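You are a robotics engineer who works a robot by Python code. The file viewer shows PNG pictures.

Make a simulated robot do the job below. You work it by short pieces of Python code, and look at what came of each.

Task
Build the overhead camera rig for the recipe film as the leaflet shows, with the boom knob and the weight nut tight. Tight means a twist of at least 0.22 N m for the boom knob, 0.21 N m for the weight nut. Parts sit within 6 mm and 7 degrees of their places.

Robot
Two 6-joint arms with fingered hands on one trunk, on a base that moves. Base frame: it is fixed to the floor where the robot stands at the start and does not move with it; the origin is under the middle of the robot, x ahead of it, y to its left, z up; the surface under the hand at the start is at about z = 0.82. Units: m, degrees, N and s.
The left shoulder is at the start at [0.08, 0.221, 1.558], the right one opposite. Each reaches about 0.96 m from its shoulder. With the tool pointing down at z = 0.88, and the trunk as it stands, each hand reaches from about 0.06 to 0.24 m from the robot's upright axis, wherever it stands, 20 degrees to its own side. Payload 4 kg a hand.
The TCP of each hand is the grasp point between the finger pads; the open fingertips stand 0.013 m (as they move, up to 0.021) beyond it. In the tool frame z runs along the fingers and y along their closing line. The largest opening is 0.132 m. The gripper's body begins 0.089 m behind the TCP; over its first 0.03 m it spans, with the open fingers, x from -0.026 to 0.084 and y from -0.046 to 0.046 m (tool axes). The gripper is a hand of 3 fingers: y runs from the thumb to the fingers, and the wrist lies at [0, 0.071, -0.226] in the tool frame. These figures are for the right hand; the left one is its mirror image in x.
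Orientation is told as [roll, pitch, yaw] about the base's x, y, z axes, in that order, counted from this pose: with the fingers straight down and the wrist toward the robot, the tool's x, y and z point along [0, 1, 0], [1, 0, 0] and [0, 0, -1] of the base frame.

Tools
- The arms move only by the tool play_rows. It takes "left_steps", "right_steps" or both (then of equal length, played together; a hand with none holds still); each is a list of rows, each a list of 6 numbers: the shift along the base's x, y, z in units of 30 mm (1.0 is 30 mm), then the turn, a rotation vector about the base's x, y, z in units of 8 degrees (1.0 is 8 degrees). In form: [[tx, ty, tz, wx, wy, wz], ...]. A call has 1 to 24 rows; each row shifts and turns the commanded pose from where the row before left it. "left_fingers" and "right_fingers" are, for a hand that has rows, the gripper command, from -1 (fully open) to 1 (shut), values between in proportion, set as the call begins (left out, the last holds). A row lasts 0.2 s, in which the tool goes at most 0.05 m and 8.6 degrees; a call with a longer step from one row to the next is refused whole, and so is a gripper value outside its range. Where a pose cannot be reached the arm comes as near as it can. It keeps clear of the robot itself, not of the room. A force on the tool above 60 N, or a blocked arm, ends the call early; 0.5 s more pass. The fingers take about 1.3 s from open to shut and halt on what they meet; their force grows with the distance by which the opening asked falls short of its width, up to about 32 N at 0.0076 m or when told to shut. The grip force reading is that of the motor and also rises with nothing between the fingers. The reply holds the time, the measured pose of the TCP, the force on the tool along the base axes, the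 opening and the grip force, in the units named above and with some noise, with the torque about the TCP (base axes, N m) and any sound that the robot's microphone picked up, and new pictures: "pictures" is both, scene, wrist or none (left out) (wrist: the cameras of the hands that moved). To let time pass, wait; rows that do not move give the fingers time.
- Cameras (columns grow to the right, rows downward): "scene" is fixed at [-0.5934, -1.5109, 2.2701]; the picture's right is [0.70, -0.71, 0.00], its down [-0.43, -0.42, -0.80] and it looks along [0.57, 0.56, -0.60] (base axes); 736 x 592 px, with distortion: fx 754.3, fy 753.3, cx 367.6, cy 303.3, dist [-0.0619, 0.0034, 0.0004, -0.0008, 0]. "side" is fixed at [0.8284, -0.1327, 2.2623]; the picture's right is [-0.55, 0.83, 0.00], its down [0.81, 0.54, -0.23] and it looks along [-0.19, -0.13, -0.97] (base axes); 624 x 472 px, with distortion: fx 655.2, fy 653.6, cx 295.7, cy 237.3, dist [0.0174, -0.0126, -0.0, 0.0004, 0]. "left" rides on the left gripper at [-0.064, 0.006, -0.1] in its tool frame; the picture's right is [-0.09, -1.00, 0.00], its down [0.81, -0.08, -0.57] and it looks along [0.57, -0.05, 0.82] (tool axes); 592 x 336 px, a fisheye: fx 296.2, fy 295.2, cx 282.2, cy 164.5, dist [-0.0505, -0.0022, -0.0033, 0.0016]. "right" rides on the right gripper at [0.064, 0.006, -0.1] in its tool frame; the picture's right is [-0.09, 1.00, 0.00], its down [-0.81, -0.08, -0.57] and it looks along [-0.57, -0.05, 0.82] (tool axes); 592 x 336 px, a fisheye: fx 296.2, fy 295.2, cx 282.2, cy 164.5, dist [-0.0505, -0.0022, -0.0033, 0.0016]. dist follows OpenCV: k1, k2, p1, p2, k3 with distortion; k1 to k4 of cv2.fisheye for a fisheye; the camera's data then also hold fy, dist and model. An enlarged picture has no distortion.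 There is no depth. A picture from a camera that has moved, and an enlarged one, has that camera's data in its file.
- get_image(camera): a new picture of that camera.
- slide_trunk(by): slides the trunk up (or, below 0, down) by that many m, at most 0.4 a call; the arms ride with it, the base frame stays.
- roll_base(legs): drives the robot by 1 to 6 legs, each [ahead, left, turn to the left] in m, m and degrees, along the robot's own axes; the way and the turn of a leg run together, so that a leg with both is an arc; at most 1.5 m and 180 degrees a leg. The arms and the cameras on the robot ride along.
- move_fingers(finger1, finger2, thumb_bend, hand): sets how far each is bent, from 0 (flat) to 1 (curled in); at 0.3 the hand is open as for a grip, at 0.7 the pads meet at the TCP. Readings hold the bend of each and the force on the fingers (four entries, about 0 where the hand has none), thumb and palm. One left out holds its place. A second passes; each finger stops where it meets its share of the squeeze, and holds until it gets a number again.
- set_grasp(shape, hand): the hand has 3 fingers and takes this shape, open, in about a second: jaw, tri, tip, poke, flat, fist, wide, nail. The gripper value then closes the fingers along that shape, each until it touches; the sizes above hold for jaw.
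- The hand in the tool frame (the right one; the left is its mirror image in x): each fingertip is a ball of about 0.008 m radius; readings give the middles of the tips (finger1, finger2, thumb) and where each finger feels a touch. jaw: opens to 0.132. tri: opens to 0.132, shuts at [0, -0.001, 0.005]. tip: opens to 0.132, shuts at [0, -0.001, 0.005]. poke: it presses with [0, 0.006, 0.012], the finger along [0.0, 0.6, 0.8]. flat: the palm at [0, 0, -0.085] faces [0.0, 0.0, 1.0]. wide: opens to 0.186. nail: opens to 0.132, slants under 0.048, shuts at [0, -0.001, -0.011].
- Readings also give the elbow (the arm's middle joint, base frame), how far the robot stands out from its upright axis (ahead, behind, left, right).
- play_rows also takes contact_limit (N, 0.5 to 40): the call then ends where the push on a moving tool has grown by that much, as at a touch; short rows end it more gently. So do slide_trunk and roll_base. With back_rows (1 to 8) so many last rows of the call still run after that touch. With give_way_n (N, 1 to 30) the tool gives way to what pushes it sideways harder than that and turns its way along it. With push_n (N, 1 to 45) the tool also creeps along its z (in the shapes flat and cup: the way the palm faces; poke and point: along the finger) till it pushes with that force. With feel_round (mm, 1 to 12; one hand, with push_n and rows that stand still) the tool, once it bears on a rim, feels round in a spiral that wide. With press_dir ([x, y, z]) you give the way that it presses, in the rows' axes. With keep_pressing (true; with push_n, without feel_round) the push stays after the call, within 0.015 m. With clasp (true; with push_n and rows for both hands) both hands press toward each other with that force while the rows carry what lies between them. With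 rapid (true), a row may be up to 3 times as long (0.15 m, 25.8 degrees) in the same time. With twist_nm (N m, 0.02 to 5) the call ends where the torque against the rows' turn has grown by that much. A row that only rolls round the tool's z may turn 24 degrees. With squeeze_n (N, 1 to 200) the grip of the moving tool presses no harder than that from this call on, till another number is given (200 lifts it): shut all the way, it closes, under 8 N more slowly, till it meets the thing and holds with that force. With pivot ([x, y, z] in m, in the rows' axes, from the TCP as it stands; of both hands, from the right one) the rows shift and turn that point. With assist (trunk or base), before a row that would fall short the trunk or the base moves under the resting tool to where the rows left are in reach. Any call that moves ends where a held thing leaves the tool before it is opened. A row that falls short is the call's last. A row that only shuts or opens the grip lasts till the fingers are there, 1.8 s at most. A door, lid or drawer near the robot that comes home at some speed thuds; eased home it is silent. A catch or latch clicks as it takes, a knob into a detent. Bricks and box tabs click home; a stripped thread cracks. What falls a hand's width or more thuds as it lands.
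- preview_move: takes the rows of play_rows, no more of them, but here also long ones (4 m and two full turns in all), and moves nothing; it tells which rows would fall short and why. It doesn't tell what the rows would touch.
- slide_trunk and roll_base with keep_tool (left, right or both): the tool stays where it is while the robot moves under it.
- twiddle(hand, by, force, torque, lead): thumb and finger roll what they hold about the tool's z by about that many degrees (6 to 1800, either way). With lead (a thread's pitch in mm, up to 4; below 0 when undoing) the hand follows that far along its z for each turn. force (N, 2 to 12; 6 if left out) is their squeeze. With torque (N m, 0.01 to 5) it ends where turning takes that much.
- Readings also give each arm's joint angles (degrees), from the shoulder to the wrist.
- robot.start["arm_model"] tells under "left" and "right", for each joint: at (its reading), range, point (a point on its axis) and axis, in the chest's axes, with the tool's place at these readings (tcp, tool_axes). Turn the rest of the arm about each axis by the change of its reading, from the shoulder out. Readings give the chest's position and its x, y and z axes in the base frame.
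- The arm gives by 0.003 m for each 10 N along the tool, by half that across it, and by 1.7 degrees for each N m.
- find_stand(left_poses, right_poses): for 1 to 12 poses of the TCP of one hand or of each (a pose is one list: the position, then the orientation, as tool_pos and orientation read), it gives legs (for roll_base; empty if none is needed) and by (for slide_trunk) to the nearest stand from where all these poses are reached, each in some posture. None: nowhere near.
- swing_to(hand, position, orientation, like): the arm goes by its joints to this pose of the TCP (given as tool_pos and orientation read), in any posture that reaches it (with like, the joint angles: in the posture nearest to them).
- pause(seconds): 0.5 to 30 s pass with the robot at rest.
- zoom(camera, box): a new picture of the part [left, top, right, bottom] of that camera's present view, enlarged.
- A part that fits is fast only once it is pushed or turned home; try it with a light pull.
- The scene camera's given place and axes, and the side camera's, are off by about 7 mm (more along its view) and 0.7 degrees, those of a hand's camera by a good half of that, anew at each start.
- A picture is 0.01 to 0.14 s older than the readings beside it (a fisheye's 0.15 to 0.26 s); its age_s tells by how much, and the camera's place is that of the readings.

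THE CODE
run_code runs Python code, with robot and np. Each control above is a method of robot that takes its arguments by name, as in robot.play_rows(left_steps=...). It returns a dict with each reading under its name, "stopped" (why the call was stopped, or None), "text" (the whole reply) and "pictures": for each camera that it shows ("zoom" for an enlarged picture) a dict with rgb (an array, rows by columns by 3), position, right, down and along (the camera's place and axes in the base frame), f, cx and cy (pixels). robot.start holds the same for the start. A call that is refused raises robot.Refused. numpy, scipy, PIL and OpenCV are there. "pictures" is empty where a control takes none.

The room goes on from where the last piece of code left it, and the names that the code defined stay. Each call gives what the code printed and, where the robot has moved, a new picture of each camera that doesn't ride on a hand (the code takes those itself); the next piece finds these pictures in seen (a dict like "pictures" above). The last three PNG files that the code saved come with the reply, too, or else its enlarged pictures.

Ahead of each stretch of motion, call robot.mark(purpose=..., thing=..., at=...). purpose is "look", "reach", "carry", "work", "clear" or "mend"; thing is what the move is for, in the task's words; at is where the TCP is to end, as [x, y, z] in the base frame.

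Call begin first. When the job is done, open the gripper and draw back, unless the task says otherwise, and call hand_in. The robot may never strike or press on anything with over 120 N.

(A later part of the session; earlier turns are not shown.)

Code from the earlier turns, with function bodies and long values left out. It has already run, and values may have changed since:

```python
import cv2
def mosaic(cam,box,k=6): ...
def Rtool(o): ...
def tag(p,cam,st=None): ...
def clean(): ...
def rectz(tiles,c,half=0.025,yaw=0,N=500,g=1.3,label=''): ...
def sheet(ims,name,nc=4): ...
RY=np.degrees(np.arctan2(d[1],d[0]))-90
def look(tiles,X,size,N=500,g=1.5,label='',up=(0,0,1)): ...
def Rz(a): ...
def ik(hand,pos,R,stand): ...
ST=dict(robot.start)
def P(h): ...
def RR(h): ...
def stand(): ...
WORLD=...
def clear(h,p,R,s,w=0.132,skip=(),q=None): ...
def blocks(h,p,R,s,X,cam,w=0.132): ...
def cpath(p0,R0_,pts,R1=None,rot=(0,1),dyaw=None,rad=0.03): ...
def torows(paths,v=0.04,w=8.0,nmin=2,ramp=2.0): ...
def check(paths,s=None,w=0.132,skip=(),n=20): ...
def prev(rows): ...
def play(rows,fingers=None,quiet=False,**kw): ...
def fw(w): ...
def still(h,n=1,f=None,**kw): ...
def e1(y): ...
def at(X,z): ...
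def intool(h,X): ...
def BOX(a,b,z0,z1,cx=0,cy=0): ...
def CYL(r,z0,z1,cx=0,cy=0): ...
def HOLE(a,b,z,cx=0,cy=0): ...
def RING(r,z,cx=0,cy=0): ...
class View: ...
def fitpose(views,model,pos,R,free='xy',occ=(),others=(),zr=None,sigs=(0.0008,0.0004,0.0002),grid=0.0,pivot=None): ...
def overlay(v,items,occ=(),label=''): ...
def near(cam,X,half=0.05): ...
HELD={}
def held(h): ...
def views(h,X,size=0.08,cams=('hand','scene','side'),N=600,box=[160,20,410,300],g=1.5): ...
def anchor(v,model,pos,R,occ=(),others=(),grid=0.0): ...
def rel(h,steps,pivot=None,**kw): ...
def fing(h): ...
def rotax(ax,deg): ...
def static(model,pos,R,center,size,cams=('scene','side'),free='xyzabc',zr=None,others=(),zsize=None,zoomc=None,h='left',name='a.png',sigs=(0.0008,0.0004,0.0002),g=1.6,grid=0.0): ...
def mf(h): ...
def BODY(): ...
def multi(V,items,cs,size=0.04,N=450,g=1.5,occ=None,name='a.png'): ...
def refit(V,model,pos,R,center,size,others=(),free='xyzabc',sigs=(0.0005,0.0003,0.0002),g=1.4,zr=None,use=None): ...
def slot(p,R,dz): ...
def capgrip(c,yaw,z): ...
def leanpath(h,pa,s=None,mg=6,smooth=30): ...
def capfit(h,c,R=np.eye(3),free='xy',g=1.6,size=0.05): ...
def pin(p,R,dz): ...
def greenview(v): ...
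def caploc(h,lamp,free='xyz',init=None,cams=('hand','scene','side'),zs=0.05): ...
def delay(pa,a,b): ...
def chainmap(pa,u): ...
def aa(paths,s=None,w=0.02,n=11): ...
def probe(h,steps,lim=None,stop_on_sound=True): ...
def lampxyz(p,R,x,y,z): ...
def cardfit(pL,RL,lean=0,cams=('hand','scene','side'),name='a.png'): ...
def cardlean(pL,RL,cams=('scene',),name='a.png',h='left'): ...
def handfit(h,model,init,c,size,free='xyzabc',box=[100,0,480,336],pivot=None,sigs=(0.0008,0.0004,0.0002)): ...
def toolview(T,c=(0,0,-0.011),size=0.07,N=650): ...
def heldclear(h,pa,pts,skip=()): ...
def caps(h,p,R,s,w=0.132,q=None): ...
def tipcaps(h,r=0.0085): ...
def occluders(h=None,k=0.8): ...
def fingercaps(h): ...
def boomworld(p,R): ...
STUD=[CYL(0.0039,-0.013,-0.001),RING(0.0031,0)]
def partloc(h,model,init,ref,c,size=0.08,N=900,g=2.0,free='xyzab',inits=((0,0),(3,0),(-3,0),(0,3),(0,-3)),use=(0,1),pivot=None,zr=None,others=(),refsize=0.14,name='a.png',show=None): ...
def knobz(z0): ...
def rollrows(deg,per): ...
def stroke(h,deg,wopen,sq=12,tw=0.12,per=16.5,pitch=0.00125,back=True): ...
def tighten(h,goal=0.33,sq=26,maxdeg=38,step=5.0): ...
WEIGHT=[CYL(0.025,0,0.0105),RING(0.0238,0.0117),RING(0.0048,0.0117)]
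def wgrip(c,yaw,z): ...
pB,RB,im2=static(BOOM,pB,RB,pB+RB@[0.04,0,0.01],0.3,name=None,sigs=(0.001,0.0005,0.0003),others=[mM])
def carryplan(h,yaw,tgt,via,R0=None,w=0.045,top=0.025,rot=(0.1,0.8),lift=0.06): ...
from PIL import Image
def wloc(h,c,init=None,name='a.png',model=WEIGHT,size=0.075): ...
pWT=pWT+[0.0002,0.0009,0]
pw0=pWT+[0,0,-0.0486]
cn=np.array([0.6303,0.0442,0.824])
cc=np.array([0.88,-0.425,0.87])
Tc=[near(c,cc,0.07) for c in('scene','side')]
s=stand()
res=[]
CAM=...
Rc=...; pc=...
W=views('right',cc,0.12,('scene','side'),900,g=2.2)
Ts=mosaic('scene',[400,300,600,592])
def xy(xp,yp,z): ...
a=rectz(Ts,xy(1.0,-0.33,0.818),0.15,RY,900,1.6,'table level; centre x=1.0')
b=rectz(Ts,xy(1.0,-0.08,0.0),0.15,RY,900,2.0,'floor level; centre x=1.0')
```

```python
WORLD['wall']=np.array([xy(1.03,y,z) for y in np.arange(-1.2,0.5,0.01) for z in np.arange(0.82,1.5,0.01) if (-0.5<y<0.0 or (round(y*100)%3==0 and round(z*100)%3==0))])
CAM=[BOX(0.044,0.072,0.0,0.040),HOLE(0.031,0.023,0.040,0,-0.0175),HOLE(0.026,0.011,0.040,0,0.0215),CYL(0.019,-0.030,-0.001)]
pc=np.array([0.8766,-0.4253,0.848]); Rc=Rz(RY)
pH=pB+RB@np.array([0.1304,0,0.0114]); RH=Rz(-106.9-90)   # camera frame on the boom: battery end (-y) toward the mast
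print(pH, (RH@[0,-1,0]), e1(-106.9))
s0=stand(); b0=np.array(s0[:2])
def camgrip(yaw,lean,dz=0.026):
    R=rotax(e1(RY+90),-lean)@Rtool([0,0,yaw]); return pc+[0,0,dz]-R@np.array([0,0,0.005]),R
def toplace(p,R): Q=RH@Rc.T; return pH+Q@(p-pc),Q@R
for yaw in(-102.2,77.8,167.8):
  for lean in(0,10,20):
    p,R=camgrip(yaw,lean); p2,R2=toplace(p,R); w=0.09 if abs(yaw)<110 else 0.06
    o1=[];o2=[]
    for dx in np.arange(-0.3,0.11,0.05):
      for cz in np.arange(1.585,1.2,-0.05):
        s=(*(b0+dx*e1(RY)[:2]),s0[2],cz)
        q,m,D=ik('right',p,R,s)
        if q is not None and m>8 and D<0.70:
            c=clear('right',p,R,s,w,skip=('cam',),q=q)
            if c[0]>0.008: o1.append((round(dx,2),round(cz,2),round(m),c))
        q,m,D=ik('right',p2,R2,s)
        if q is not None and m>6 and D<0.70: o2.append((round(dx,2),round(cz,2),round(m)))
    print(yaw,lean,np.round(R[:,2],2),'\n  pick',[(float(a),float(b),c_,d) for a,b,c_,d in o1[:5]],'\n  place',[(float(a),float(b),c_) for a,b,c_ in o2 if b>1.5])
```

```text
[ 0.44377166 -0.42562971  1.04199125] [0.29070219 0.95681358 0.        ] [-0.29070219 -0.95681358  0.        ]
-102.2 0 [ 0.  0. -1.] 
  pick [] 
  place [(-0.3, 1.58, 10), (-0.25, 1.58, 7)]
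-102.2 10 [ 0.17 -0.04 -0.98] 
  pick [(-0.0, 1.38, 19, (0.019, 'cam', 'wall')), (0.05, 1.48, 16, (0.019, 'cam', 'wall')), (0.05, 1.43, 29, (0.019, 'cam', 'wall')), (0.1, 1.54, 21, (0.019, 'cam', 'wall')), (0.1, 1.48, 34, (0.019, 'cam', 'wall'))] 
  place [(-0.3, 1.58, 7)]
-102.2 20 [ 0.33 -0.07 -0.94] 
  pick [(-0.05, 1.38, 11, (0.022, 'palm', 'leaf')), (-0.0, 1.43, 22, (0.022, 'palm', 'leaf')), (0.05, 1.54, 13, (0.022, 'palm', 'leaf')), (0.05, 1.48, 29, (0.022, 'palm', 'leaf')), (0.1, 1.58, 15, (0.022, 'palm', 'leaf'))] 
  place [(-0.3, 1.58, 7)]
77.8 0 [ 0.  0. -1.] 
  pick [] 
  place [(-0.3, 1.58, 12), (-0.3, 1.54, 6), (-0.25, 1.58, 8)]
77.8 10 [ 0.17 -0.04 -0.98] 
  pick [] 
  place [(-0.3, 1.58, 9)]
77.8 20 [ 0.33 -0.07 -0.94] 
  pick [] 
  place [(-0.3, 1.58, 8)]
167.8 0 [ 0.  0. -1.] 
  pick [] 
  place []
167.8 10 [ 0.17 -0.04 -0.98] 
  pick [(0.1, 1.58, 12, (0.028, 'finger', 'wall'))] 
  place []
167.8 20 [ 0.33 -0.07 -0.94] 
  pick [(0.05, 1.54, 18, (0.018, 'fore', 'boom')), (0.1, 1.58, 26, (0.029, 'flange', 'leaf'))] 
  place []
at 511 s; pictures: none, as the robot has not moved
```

```python
print({k:v for k,v in ST.items() if 'stand' in k or 'out' in k})
def mg(h,p,R,s):
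    q,m,D=ik(h,p,R,s); return (m if q is not None and D<0.70 else -50),q
p,R=camgrip(-102.2,12); p2,R2=toplace(p,R)
pBat=pB+RB@np.array([0.113,0,0.065]); pBlu=pB+RB@np.array([0.152,0,0.063]); pMic=pB+RB@np.array([0.052,0,0.06])
jobs={'bat':(np.array([0.6602,-0.3293,0.857]),pBat,[77.8,167.8,-102.2,-12.2]),'blue':(np.array([0.669,-0.287,0.85]),pBlu,[77.8,-102.2]),'mic':(np.array([0.6509,-0.3732,0.885]),pMic,list(range(-180,180,30))),'foam':(np.array([0.7051,-0.1284,0.84]),pMic+[0,0,0.03],list(range(-180,180,30)))}
out=[]
for x in np.arange(-0.15,0.25,0.04):
  for y in np.arange(-0.3,0.15,0.05):
    for hd in np.arange(-72,20,12):
        s=(x,y,hd,1.585)
        if min(np.hypot(x-0.345,y+0.475),np.hypot(x-0.48,y-0.15))<0.37: continue
        m0=min(mg('right',p2,R2,s)[0],mg('right',p2+[0,0,0.05],R2,s)[0])
        if m0<5: continue
        sc={}
        for k,(a,b,ys) in jobs.items():
            best=(-99,)
            for h in('left','right'):
                for yw in ys:
                    mb=mg(h,b,Rtool([0,0,yw-2.7]),s)[0]
                    if mb<best[0]: continue
                    ma=mg(h,a,Rtool([0,0,yw]),s)[0]
                    if min(ma,mb)>best[0]: best=(round(min(ma,mb)),h[0],yw)
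            sc[k]=best
        out.append((min(v[0] for v in sc.values()),round(m0),round(x,2),round(y,2),int(hd),sc))
out.sort(key=lambda o:-min(o[0],o[1]))
for o in out[:20]: print(o)
```

```text
{'stands out': [0.461, 0.29, 0.327, 0.316], "left joints allow a turn about the tool's z of": [20.0, -320.0], "right joints allow a turn about the tool's z of": [40.0, -30.0]}
(18, 11, np.float64(0.13), np.float64(-0.0), -72, {'bat': (21, 'l', 77.8), 'blue': (18, 'l', 77.8), 'mic': (24, 'l', 60), 'foam': (19, 'l', 60)})
(14, 10, np.float64(0.09), np.float64(-0.05), -72, {'bat': (25, 'l', 77.8), 'blue': (25, 'l', 77.8), 'mic': (18, 'l', 60), 'foam': (14, 'l', 150)})
(19, 8, np.float64(0.05), np.float64(-0.05), -60, {'bat': (23, 'l', 167.8), 'blue': (19, 'l', 77.8), 'mic': (26, 'l', 90), 'foam': (24, 'l', 90)})
(19, 8, np.float64(0.09), np.float64(-0.0), -60, {'bat': (21, 'l', 167.8), 'blue': (22, 'l', 77.8), 'mic': (28, 'l', 150), 'foam': (19, 'l', 60)})
(12, 7, np.float64(0.09), np.float64(0.05), 12, {'bat': (15, 'r', 77.8), 'blue': (12, 'r', 77.8), 'mic': (21, 'r', 90), 'foam': (12, 'r', 120)})
(15, 7, np.float64(0.13), np.float64(-0.05), -72, {'bat': (22, 'l', 77.8), 'blue': (20, 'l', 77.8), 'mic': (19, 'l', 60), 'foam': (15, 'l', 60)})
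(11, 6, np.float64(0.09), np.float64(-0.1), -72, {'bat': (21, 'l', 167.8), 'blue': (22, 'l', 77.8), 'mic': (16, 'l', -180), 'foam': (11, 'l', 60)})
(18, 6, np.float64(0.13), np.float64(-0.0), -60, {'bat': (20, 'l', 77.8), 'blue': (18, 'l', 77.8), 'mic': (28, 'l', 150), 'foam': (21, 'l', 60)})
(10, 5, np.float64(0.13), np.float64(-0.0), 12, {'bat': (16, 'r', 77.8), 'blue': (18, 'r', 77.8), 'mic': (14, 'r', -150), 'foam': (10, 'r', -150)})
(-50, 6, np.float64(-0.15), np.float64(-0.05), -12, {'bat': (-50, 'l', 77.8), 'blue': (-50, 'l', 77.8), 'mic': (-50, 'l', -180), 'foam': (-50, 'l', -180)})
(-50, 5, np.float64(-0.15), np.float64(-0.0), 0, {'bat': (-50, 'l', 77.8), 'blue': (-50, 'l', 77.8), 'mic': (-50, 'l', -180), 'foam': (-50, 'l', -180)})
(-50, 10, np.float64(-0.15), np.float64(0.05), 0, {'bat': (-50, 'l', 77.8), 'blue': (-50, 'l', 77.8), 'mic': (-50, 'l', -180), 'foam': (-50, 'l', -180)})
(-50, 9, np.float64(-0.15), np.float64(0.05), 12, {'bat': (-50, 'l', 77.8), 'blue': (-50, 'l', 77.8), 'mic': (-50, 'l', -180), 'foam': (-50, 'l', -180)})
(-50, 12, np.float64(-0.15), np.float64(0.1), 0, {'bat': (-50, 'l', 77.8), 'blue': (-50, 'l', 77.8), 'mic': (-50, 'l', -180), 'foam': (-50, 'l', -180)})
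(-50, 14, np.float64(-0.15), np.float64(0.1), 12, {'bat': (-50, 'l', 77.8), 'blue': (-50, 'l', 77.8), 'mic': (-50, 'l', -180), 'foam': (-50, 'l', -180)})
(-50, 5, np.float64(-0.11), np.float64(-0.0), -12, {'bat': (-50, 'l', 77.8), 'blue': (-50, 'l', 77.8), 'mic': (-50, 'l', -180), 'foam': (-50, 'l', -180)})
(-50, 10, np.float64(-0.11), np.float64(0.05), -12, {'bat': (-50, 'l', 77.8), 'blue': (-50, 'l', 77.8), 'mic': (-50, 'l', -180), 'foam': (-50, 'l', -180)})
(-50, 7, np.float64(-0.11), np.float64(0.05), 0, {'bat': (-50, 'l', 77.8), 'blue': (-50, 'l', 77.8), 'mic': (-50, 'l', -180), 'foam': (-50, 'l', -180)})
(-50, 7, np.float64(-0.11), np.float64(0.05), 12, {'bat': (-50, 'l', 77.8), 'blue': (-50, 'l', 77.8), 'mic': (-50, 'l', -180), 'foam': (-50, 'l', -180)})
(-50, 11, np.float64(-0.11), np.float64(0.1), -12, {'bat': (-50, 'l', 77.8), 'blue': (-50, 'l', 77.8), 'mic': (-50, 'l', -180), 'foam': (-50, 'l', -180)})
at 511 s; pictures: none, as the robot has not moved
```

```python
NUT=[CYL(0.0138,0.003,0.0112),RING(0.0128,0.012),RING(0.0049,0.012),RING(0.004,0.0112)]
Vn=views('left',cn,0.06,('hand','scene','side'),1000,box=[160,40,440,300])
pn,Rn=fitpose(Vn[:1],NUT,at(cn,0.8185),np.eye(3),'xy',[],sigs=(0.0008,0.0004,0.0002),grid=0.003); print(pn,intool('left',pn))
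a=rectz(Vn[0].T,pn+[0,0,0.012],0.02,ST['left_orientation'][2],900,1.2,'top plane; up=tool y')
Image.fromarray(np.hstack([cv2.resize(overlay(Vn[0],[(NUT,pn,Rn)]),(900,900)),a])).save('a.png')
WORLD['wts']=np.array([[pw0[0]+0.025*np.cos(a),pw0[1]+0.025*np.sin(a),z] for a in np.linspace(0,6.28,36) for z in np.linspace(1.043,1.079,7)])
park=np.array([0.73,-0.57,1.06]); Rp=camgrip(-102.2,15)[1]
paR=cpath(P('right'),RR('right'),[P('right')+[0,0,0.055],np.array([0.62,-0.40,1.15]),park],Rp,rot=(0.2,1.0),rad=[0.025,0.1])
print([clear('right',*paR[i],stand(),0.07) for i in range(0,201,10)]); check({'right':paR},w=0.07); print(blocks('right',park,Rp,stand(),pWT,'scene',0.07))
```

```text
[0.63059325 0.04342405 0.8185    ] [ 2.73 -0.93 45.91]
[(0.006, 'tip', 'knob'), (0.02, 'tip', 'wts'), (0.04, 'tip', 'wts'), (0.046, 'tip', 'boom'), (0.051, 'tip', 'wts'), (0.058, 'tip', 'wts'), (0.071, 'tip', 'wts'), (0.086, 'tip', 'wts'), (0.104, 'tip', 'wts'), (0.12, 'tip', 'boom'), (0.131, 'tip', 'boom'), (0.135, 'fore', 'boom'), (0.133, 'fore', 'boom'), (0.13, 'fore', 'boom'), (0.129, 'fore', 'boom'), (0.127, 'fore', 'boom'), (0.126, 'fore', 'boom'), (0.126, 'fore', 'boom'), (0.127, 'fore', 'boom'), (0.113, 'tip', 'devices'), (0.093, 'tip', 'devices')]
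right clear (0.006, 'tip', 'knob', 0) margin 4.2 Dmax 0.607 zmin 1.06 maxjump 6.0 end [  20.   23.   78.   43. -100.   72.]
arm-arm 0.171
(-0.037, 'upper')
at 511 s; pictures: a.png
```

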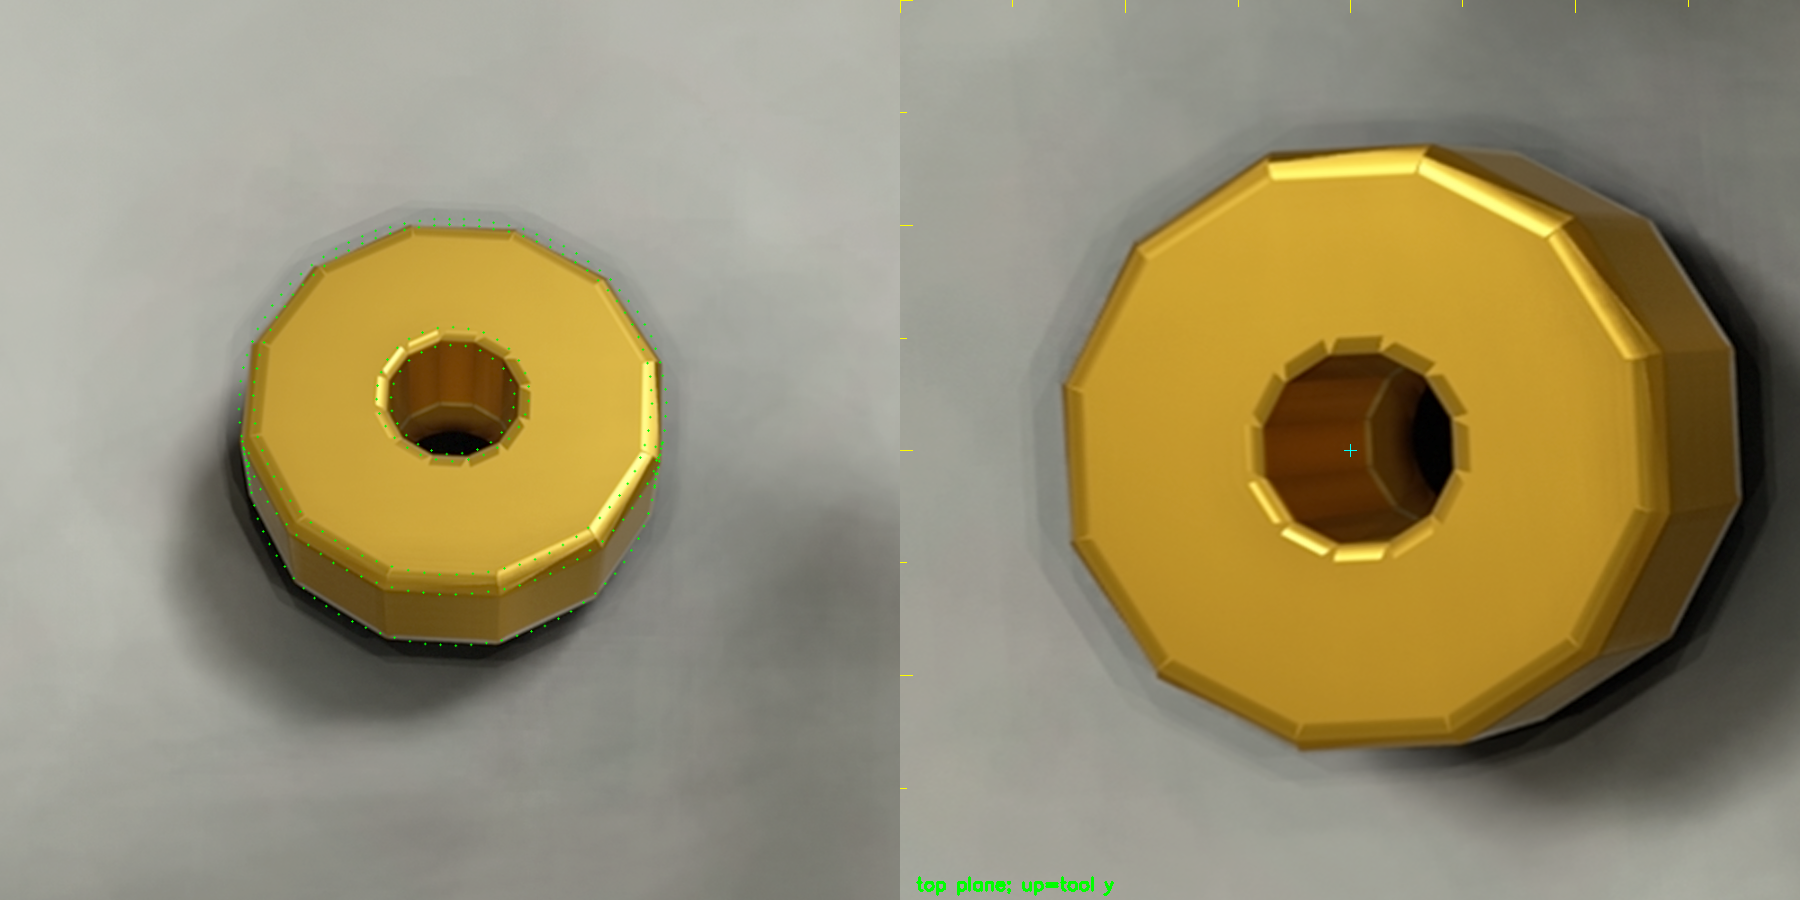

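```python
park=np.array([0.76,-0.555,1.035]); Rp=camgrip(-104,3)[1]
paR=cpath(P('right'),RR('right'),[P('right')+[0,0,0.05],np.array([0.63,-0.39,1.125]),park],Rp,rot=(0.2,1.0),rad=[0.022,0.1])
paR=leanpath('right',paR,mg=5)
print(min(clear('right',*paR[i],stand(),0.06) for i in range(10,201,10))); check({'right':paR},w=0.06); print(blocks('right',park,Rp,stand(),pWT,'scene',0.07))
rows=torows({'right':paR},0.04,8); prev(rows)
```

```text
lean max 0.0
(0.017, 'tip', 'wts')
right clear (0.004, 'tip', 'wts', 0) margin 5.8 Dmax 0.668 zmin 1.035 maxjump 8.0 end [ 16.  34.  56.  40. -97.  78.]
arm-arm 0.171
(0.031, 'upper')
14 rows; every row is in reach
right fingertips at the last pose, as now bent (base frame): [[0.765, -0.586, 1.03], [0.741, -0.581, 1.028], [0.767, -0.527, 1.031]]
at 511 s; pictures: scene, side
```

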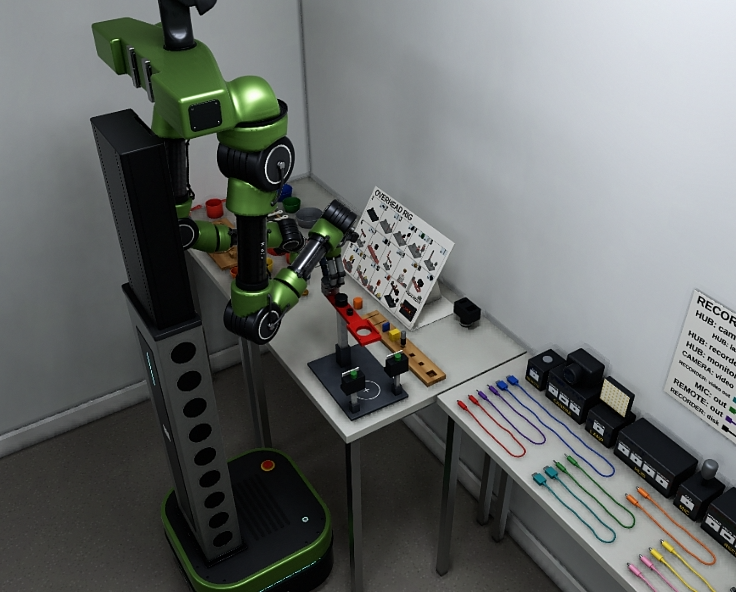

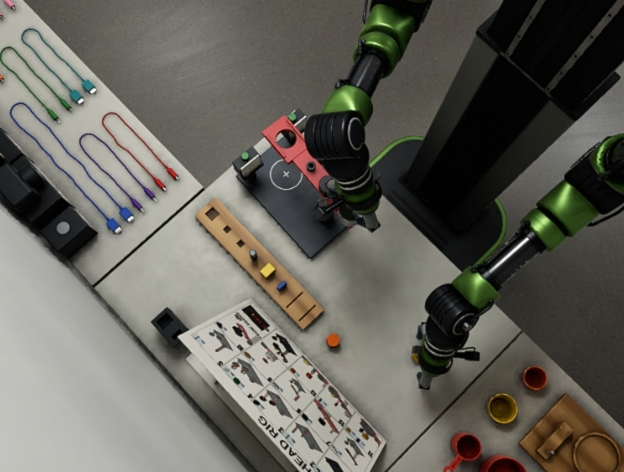

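```python
r=rel('right',[((0,0,-0.9),None,1)],quiet=True)
robot.mark(purpose='clear',thing='weight',at=park.tolist())
r=still('right',2,f=fw(0.058),quiet=True); print(ST['right_grip_width'],ST['right_grip_force'])
paR=cpath(P('right'),RR('right'),[P('right')+[0,0,0.05],np.array([0.63,-0.39,1.125]),park],Rp,rot=(0.2,1.0),rad=[0.022,0.1])
d=RR('left')@np.array([0.0024,-0.0028,0]); tL=at(P('left')+d,0.8385)
paL=cpath(P('left'),RR('left'),[tL],Rtool([0,0,-152.5]))
rows=torows({'right':paR,'left':paL},0.04,8)
r=play({h:np.vstack([rows[h],np.zeros((1,6))]) for h in rows},fingers={'left':fw(0.036)})
robot.mark(purpose='reach',thing='weight nut',at=at(tL,0.834).tolist())
Vn=views('left',cn,0.07,('hand',),1000,box=[140,20,460,320])
NUT=[CYL(0.0134,0.003,0.0112),RING(0.0125,0.012),RING(0.0049,0.012),RING(0.0042,0.0112)]
pn,Rn=fitpose(Vn,NUT,pn,np.eye(3),'xy',tipcaps('left',0.011),sigs=(0.0008,0.0004,0.0002),grid=0.002); print(pn,intool('left',pn)); fing('left')
Image.fromarray(overlay(Vn[0],[(NUT,pn,Rn)])).save('b.png')
W=views('left',pWT,0.1,('scene','side'),1000)
ps,Rs=fitpose(W,STUD+[CYL(0.025,-0.049,-0.0145),RING(0.0238,-0.0135)],pWT,np.eye(3),'xyz',[],sigs=(0.0005,0.0003,0.0002)); print(ps,(ps-pWT)*1000)
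ps,Rs=fitpose([View(v.T,pWT,0.03,600) for v in W],STUD,pWT,np.eye(3),'xyz',[],sigs=(0.0004,0.0002)); print(ps,(ps-pWT)*1000)
multi(W,[(STUD,ps,Rs),(WEIGHT,pw0+[0,0,0.0234],np.eye(3))],[pWT-[0,0,0.015]],0.075,900,1.5)
```

```text
0.0576 0.1
t 515.8 stopped None
 right [0.7588, -0.5547, 1.0337] [2.7, -0.1, -104.0] F[0.6, -0.3, 0.5] T[0.0, -0.02, 0.01] w 0.0576 g 0.0
 left [0.6325, 0.0454, 0.8391] [0.0, -0.3, -152.8] F[-0.5, -0.2, 0.3] T[0.0, 0.0, -0.01] w 0.0360 g 0.0
 left joints allow a turn about the tool's z of: [30.0, -320.0] | right joints allow a turn about the tool's z of: [90.0, -60.0]
[0.63023321 0.04149049 0.8185    ] [ 2.44  3.7  20.62]
  tips [[-0.0119, 0.026, 0.005], [0.013, 0.0266, 0.0052], [-0.0004, -0.0272, 0.0036]] forces [0.1, 0.0, 0.0, 0.0, 0.0, 0.0] bend [0.59, 0.59, 0.59]
[ 0.50204258 -0.23383583  1.09207537] [0.11602484 1.18345936 0.22468903]
[ 0.50171916 -0.23395194  1.09095541] [-0.20739762  1.06734984 -0.89526804]
at 516 s; pictures: scene, side, b.png, a.png
```

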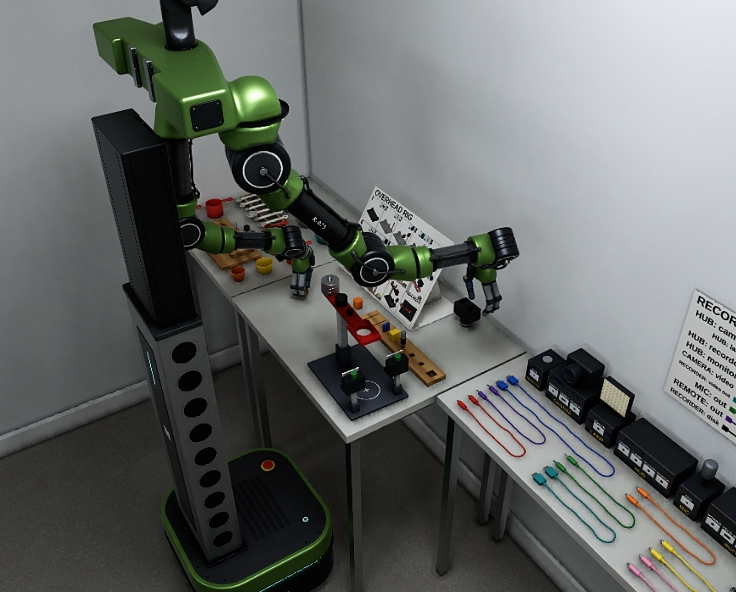

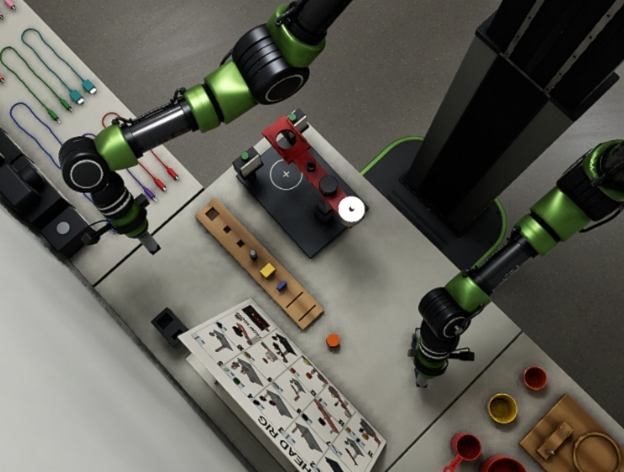

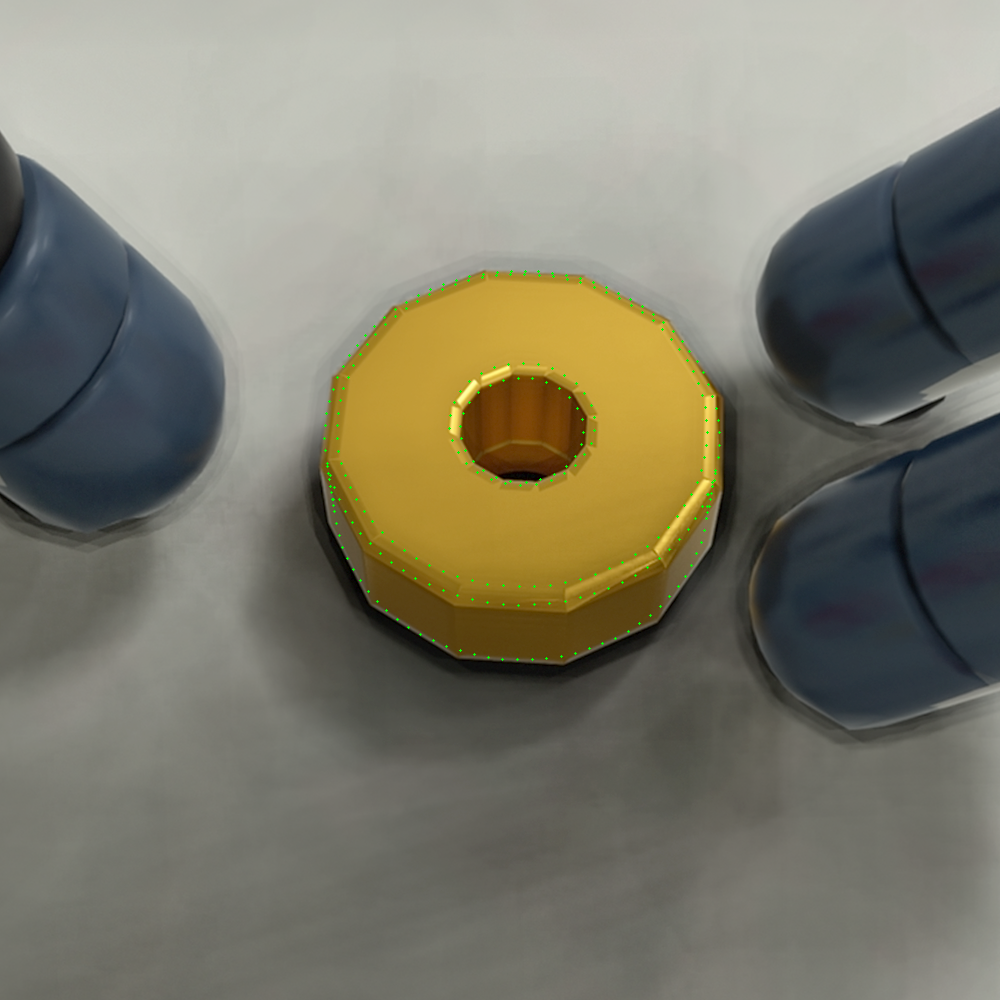

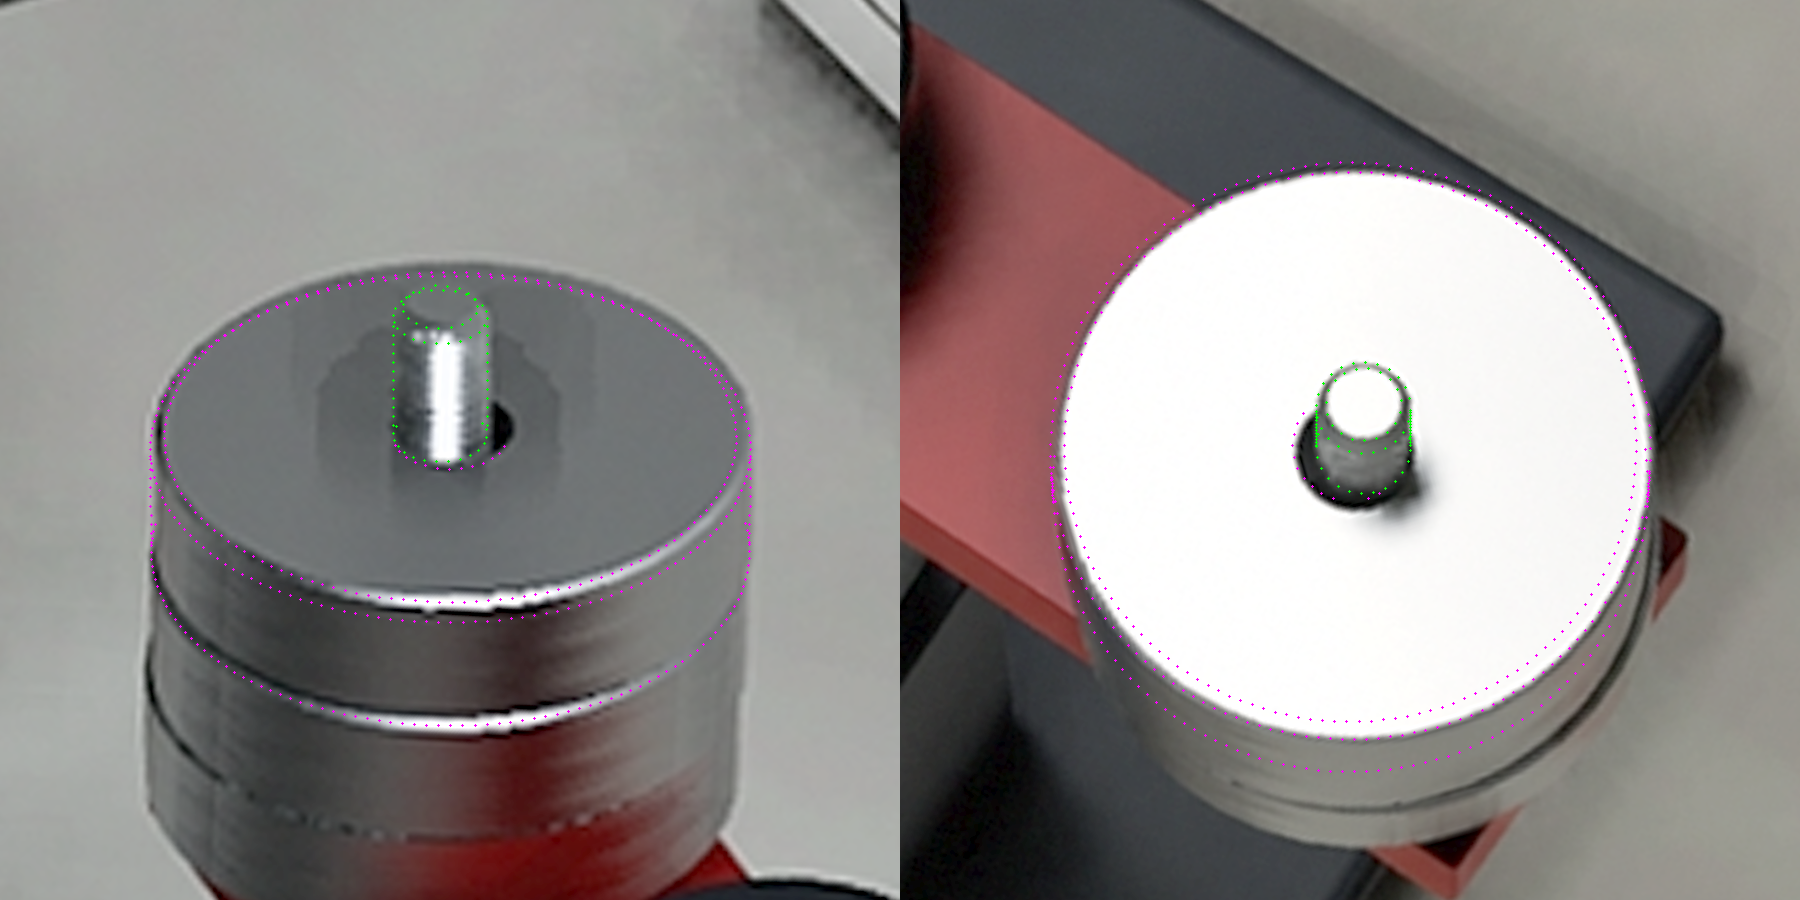

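```python
pWT=np.array([0.5018,-0.2340,1.0912]); pw0=pWT-[0,0,0.0482]
def camtool(T):
    t=T[0]; sg=-1 if t['cam']=='left' else 1
    A=np.array([t['right'],t['down'],t['along']]).T; t0=robot.start['pictures'].get(t['cam'])
    return np.asarray(t['position'])-t['Rt']@np.array([0.064*sg,0.006,-0.1]),t['Rt']
def it2(T,X):
    p,R=camtool(T); return np.round(R.T@(np.asarray(X)-p)*1000,2)
print(camtool(Vn[0].T)[0],P('left'),it2(Vn[0].T,pn))
print([np.round(t['position'],4).tolist() for t in Vn[0].T][:6])
g=robot.get_image(camera='left'); print(g['text'][:600])
```

```text
[0.631425   0.04328057 0.83746995] [0.6325 0.0454 0.8391] [ 1.05  1.78 18.98]
[[0.5973, 0.0977, 0.9375], [0.5973, 0.0977, 0.9375], [0.5973, 0.0977, 0.9375], [0.5973, 0.0977, 0.9375], [0.5973, 0.0977, 0.9375], [0.5973, 0.0977, 0.9375]]
taken
at 516 s; pictures: none, as the robot has not moved
```

```python
d=RR('left')@np.array([0.8,0,0])
r=rel('left',[((d[0],d[1],-2),None,1),((0,0,-2.8),None,2)],contact_limit=2.5)
r=still('left',1,f=1,squeeze_n=10); fing('left')
Vn=views('left',cn,0.07,('hand',),1000,box=[140,20,460,320])
pn,Rn=fitpose(Vn,NUT,pn,np.eye(3),'xyz',tipcaps('left',0.011),sigs=(0.0008,0.0004,0.0002),grid=0.002); print(pn,intool('left',pn),it2(Vn[0].T,pn))
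Image.fromarray(overlay(Vn[0],[(NUT,pn,Rn)])).save('b.png')
```

```text
t 516.8 stopped None
 left [0.6322, 0.044, 0.8345] [0.0, -0.3, -152.8] F[-0.1, 0.8, 0.4] T[0.0, 0.04, -0.05] w 0.0360 g 0.0
 left_touch: [[-0.0111, 0.0246, 0.0153], -, -] | left joints allow a turn about the tool's z of: [30.0, -320.0]
t 517.9 stopped None
 left [0.6321, 0.0439, 0.8344] [0.0, -0.3, -152.8] F[0.4, 0.0, 0.4] T[-0.01, 0.01, 0.02] w 0.0215 g 10.0
 left_mean force: [0.03, -0.25, 0.87] | left_touch: [[-0.0095, 0.0113, 0.0047], [0.0088, 0.0121, 0.005], [-0.0002, -0.0141, 0.0049]] | right_mean force: [-0.13, -0.23, 0.02] | left joints allow a turn about the tool's z of: [30.0, -320.0]
  tips [[-0.0122, 0.0175, 0.005], [0.0115, 0.0175, 0.0053], [0.0004, -0.02, 0.0042]] forces [2.3, 2.1, 0.0, 0.1, 5.1, 0.0] bend [0.64, 0.64, 0.63]
[0.63093012 0.04429336 0.81992425] [-0.88  0.78 14.48] [-0.92  1.03 13.05]
at 518 s; pictures: scene, side, b.png
```

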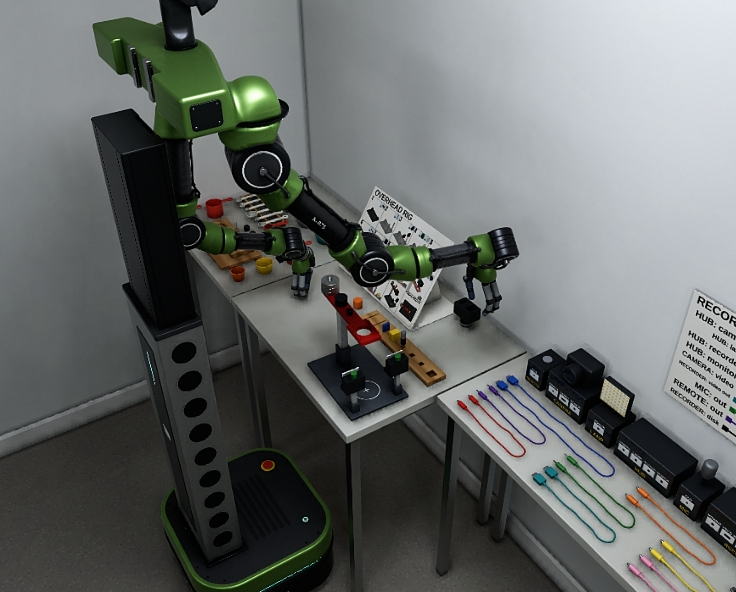

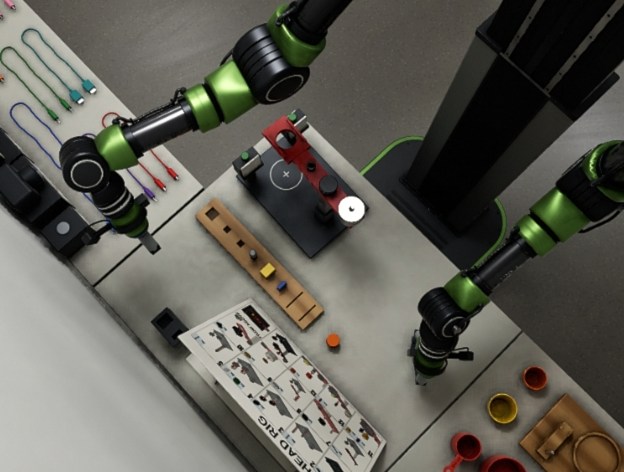

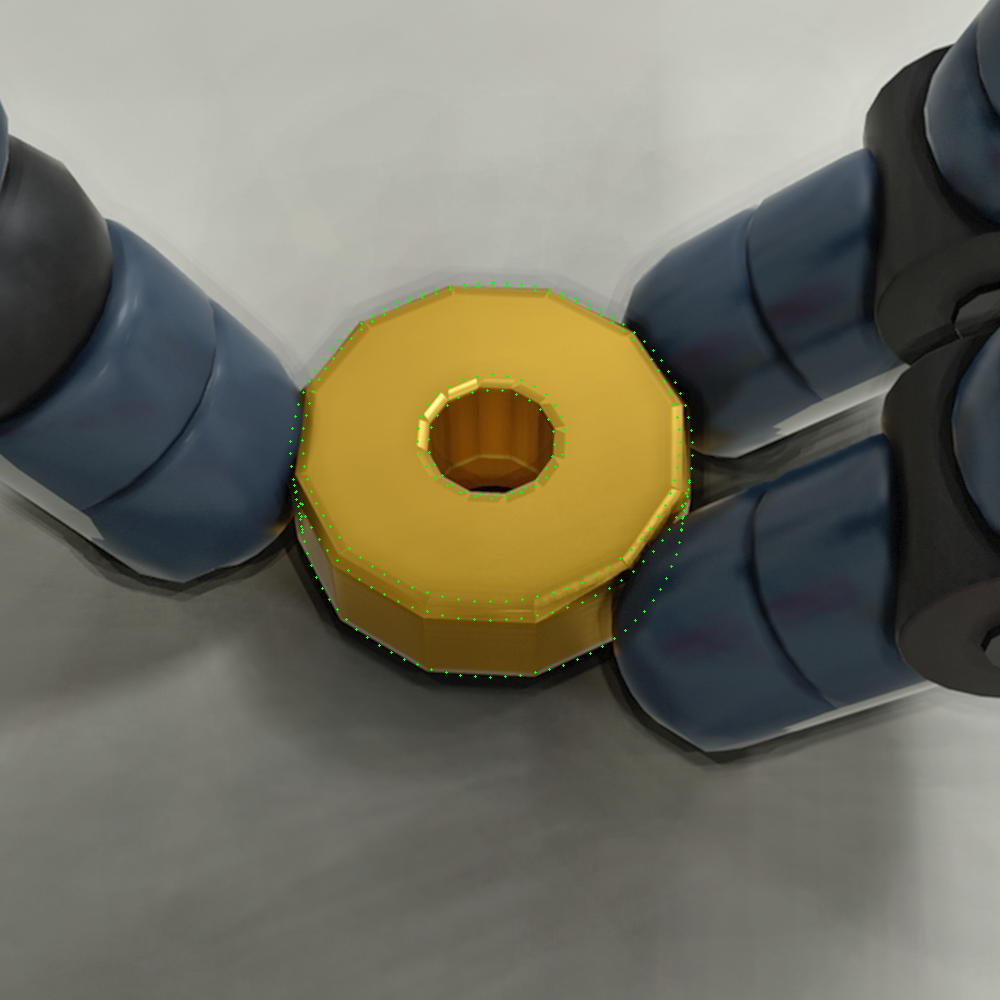

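```python
HELD['left']=(np.array([-0.0003,0.0009,0.0148]),RR('left').T@np.eye(3))
WORLD.pop('nut',None)
paL,tN=carryplan('left',-175,pWT+[0,0,0.004],[np.array([0.54,-0.15,1.135])],top=0.022)
robot.mark(purpose='carry',thing='weight nut',at=(tN-[0,0,0.01]).tolist())
rows=torows({'left':paL},0.04,8)
r=play({'left':np.vstack([rows['left'],np.zeros((3,6))])}); fing('left')
W=views('left',pWT,0.09,('hand','scene','side'),1000,box=[140,20,460,336]); oc=occluders()
pw2=np.array([0.5025,-0.2347,1.0671]); W3=[CYL(0.025,0,0.0112),RING(0.0241,0.012)]
pw2,_=fitpose(W[1:],W3,pw2,np.eye(3),'xyz',oc,[(NUT,)+held('left')],sigs=(0.0005,0.0002)); print('top weight',pw2)
anchor(W[0],W3,pw2,np.eye(3),oc,[(NUT,)+held('left')])
p_,R_=refit(W,NUT,*held('left'),pWT+[0,0,0.008],0.05,free='xyz',use=(0,1)); print((p_-pWT)*1000,intool('left',p_))
multi(W,[(NUT,p_,R_),(W3,pw2,np.eye(3)),(STUD,pWT,np.eye(3))],[pWT],0.07,650,1.6)
```

```text
[(0.137, 'fin', 'leaf'), (0.145, 'tip', 'leaf'), (0.148, 'tip', 'foam'), (0.15, 'tip', 'foam'), (0.152, 'tip', 'foam'), (0.15, 'wri', 'wts'), (0.146, 'wri', 'wts'), (0.145, 'wri', 'wts'), (0.14, 'fin', 'wts'), (0.126, 'fin', 'wts'), (0.112, 'fin', 'wts'), (0.099, 'fin', 'wts'), (0.09, 'fin', 'wts'), (0.079, 'tip', 'wts'), (0.065, 'tip', 'wts'), (0.054, 'tip', 'wts'), (0.046, 'tip', 'wts'), (0.042, 'tip', 'boom'), (0.033, 'tip', 'boom'), (0.032, 'tip', 'boom'), (0.018, 'tip', 'wts')]
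left clear (0.018, 'tip', 'wts', 200) margin 10.4 Dmax 0.588 zmin 0.834 maxjump 6.0 end [ -57.   -2.  120.  -39. -102. -120.]
arm-arm 0.08
t 521.9 stopped None
 left [0.503, -0.2354, 1.1087] [0.0, 0.1, -174.8] F[0.7, 0.2, -0.7] T[0.0, 0.0, -0.01] w 0.0220 g 9.8
 left_mean force: [-0.02, -0.12, -0.41] | left_touch: [[-0.0094, 0.0123, 0.0044], [0.0096, 0.012, 0.0046], [0.0003, -0.0119, 0.0032]] | right_mean force: [0.24, -0.07, -0.19] | left joints allow a turn about the tool's z of: [50.0, -20.0]
  tips [[-0.0126, 0.0174, 0.0046], [0.0122, 0.0173, 0.0056], [0.0005, -0.0183, 0.0034]] forces [3.9, 4.6, 0.0, 0.1, 8.5, 0.0] bend [0.65, 0.64, 0.63]
top weight [ 0.50260428 -0.23429266  1.06651965]
anchor [ 0.34 -0.4   0.  ]
refit [ 0.5006 -0.2341  1.0949] [  0.2  -0.4 -22. ]
[-1.20440789 -0.08929229  3.69143976] [-1.52  2.3  13.8 ]
at 522 s; pictures: scene, side, a.png
```

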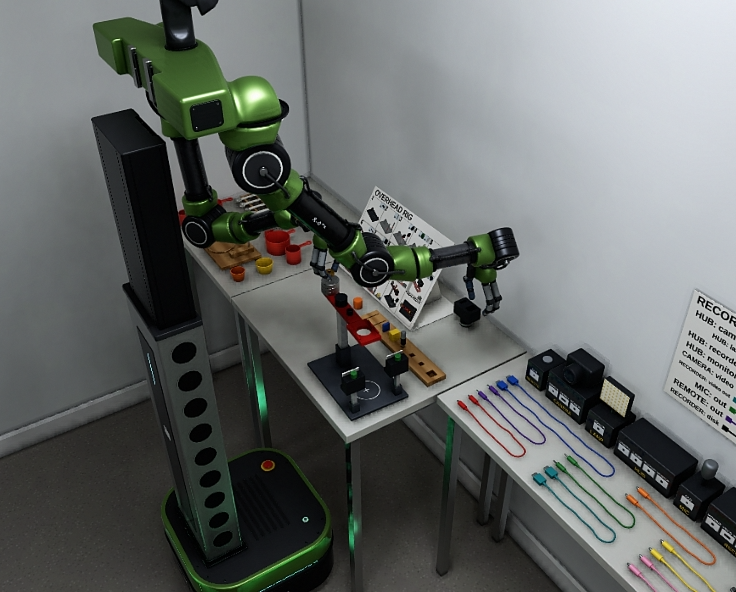

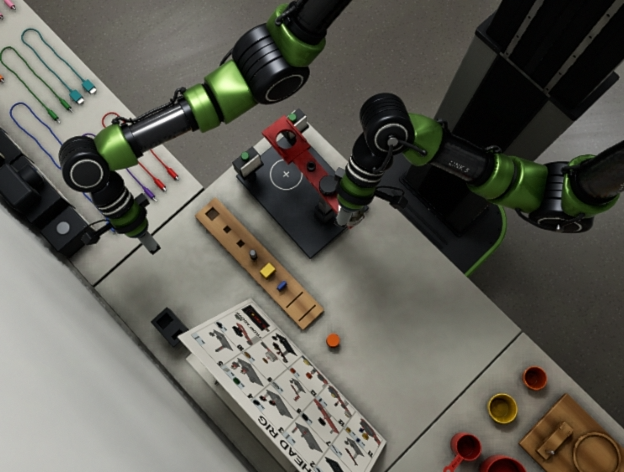

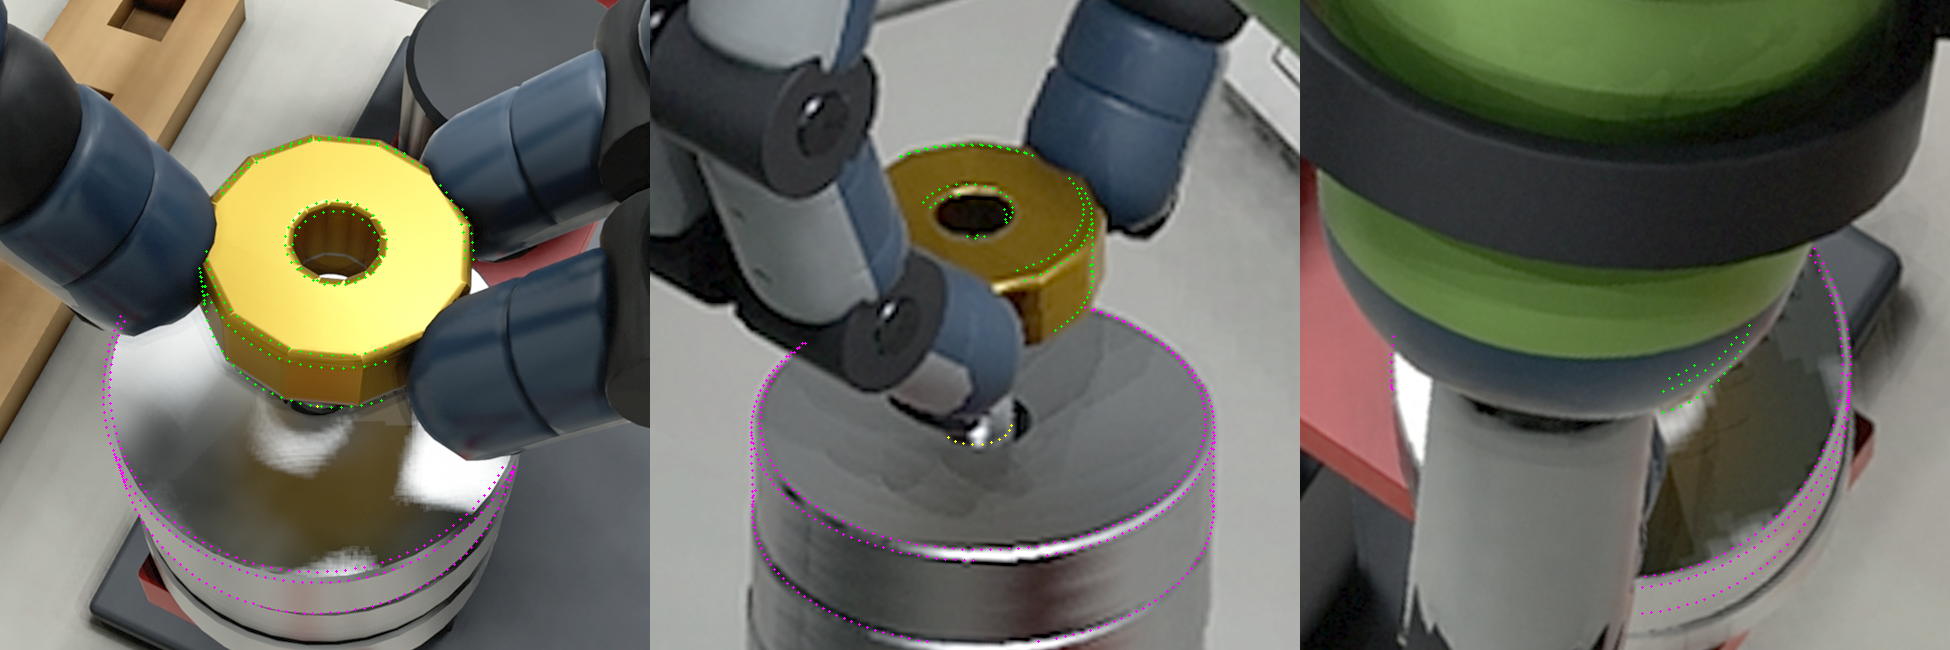

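```python
r=rel('left',[((1.1,0.7,-1.0),None,1),((0,0,0),None,1),((0,0,-12),None,8)],contact_limit=2.5)
r=still('left',2,quiet=True); print(mf('left'),ST['left_ft_torque'],ST['left_tool_pos']); fing('left')
def nutloc(init,name='a.png',free='xyz'):
    W=views('left',pWT,0.09,('hand','scene','side'),1000,box=[140,20,460,336]); oc=occluders()
    pw,_=fitpose(W[1:],W3,pw2,np.eye(3),'xyz',oc,[(NUT,init,np.eye(3))],sigs=(0.0005,0.0002))
    anchor(W[0],W3,pw,np.eye(3),oc,[(NUT,init,np.eye(3))])
    p_,R_=refit(W,NUT,init,np.eye(3),pWT+[0,0,0.003],0.05,free=free,use=(0,1)); print('rel stud',np.round((p_-pWT)*1000,2),'gap to weight',round((p_[2]-pw[2]-0.012)*1000,2),'in tool',intool('left',p_))
    multi(W[:2],[(NUT,p_,R_),(W3,pw,np.eye(3)),(STUD,pWT,np.eye(3))],[pWT],0.06,900,1.4,name=name); return p_,R_
p_,R_=nutloc(at(pWT,P('left')[2]-0.0145))
```

```text
t 524.7 stopped stopped in row 10 (left hand): the force on the tool changed by as much as was asked; the commanded pose now lies on the row's line, as far along as the tool got
 left [0.5047, -0.234, 1.0987] [0.0, 0.0, -174.8] F[-0.4, -2.6, -0.4] T[0.0, 0.03, 0.0] w 0.0220 g 9.8
 left_touch: [[-0.009, 0.0118, 0.0051], [0.0086, 0.013, 0.0056], [0.001, -0.0118, 0.0029]] | left joints allow a turn about the tool's z of: [50.0, -20.0] | stopped in row 10 (left hand): the force on the tool changed by as much as was asked; the commanded pose now lies on the row's line, as far along as the tool got
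[-0.6  -2.55  0.11] [0.0, 0.04, -0.02] [0.5047, -0.2339, 1.0987]
  tips [[-0.0126, 0.0174, 0.0046], [0.0122, 0.0173, 0.0056], [0.0005, -0.0183, 0.0034]] forces [4.1, 5.5, 0.0, 0.1, 8.4, 0.0] bend [0.65, 0.65, 0.63]
anchor [-1.19 -1.33  0.  ]
refit [ 0.5036 -0.2317  1.0831] [0. 0. 0.]
rel stud [ 1.78  2.3  -8.11] gap to weight 5.78 in tool [-2.29  0.92 15.61]
at 525 s; pictures: scene, side, a.png
```

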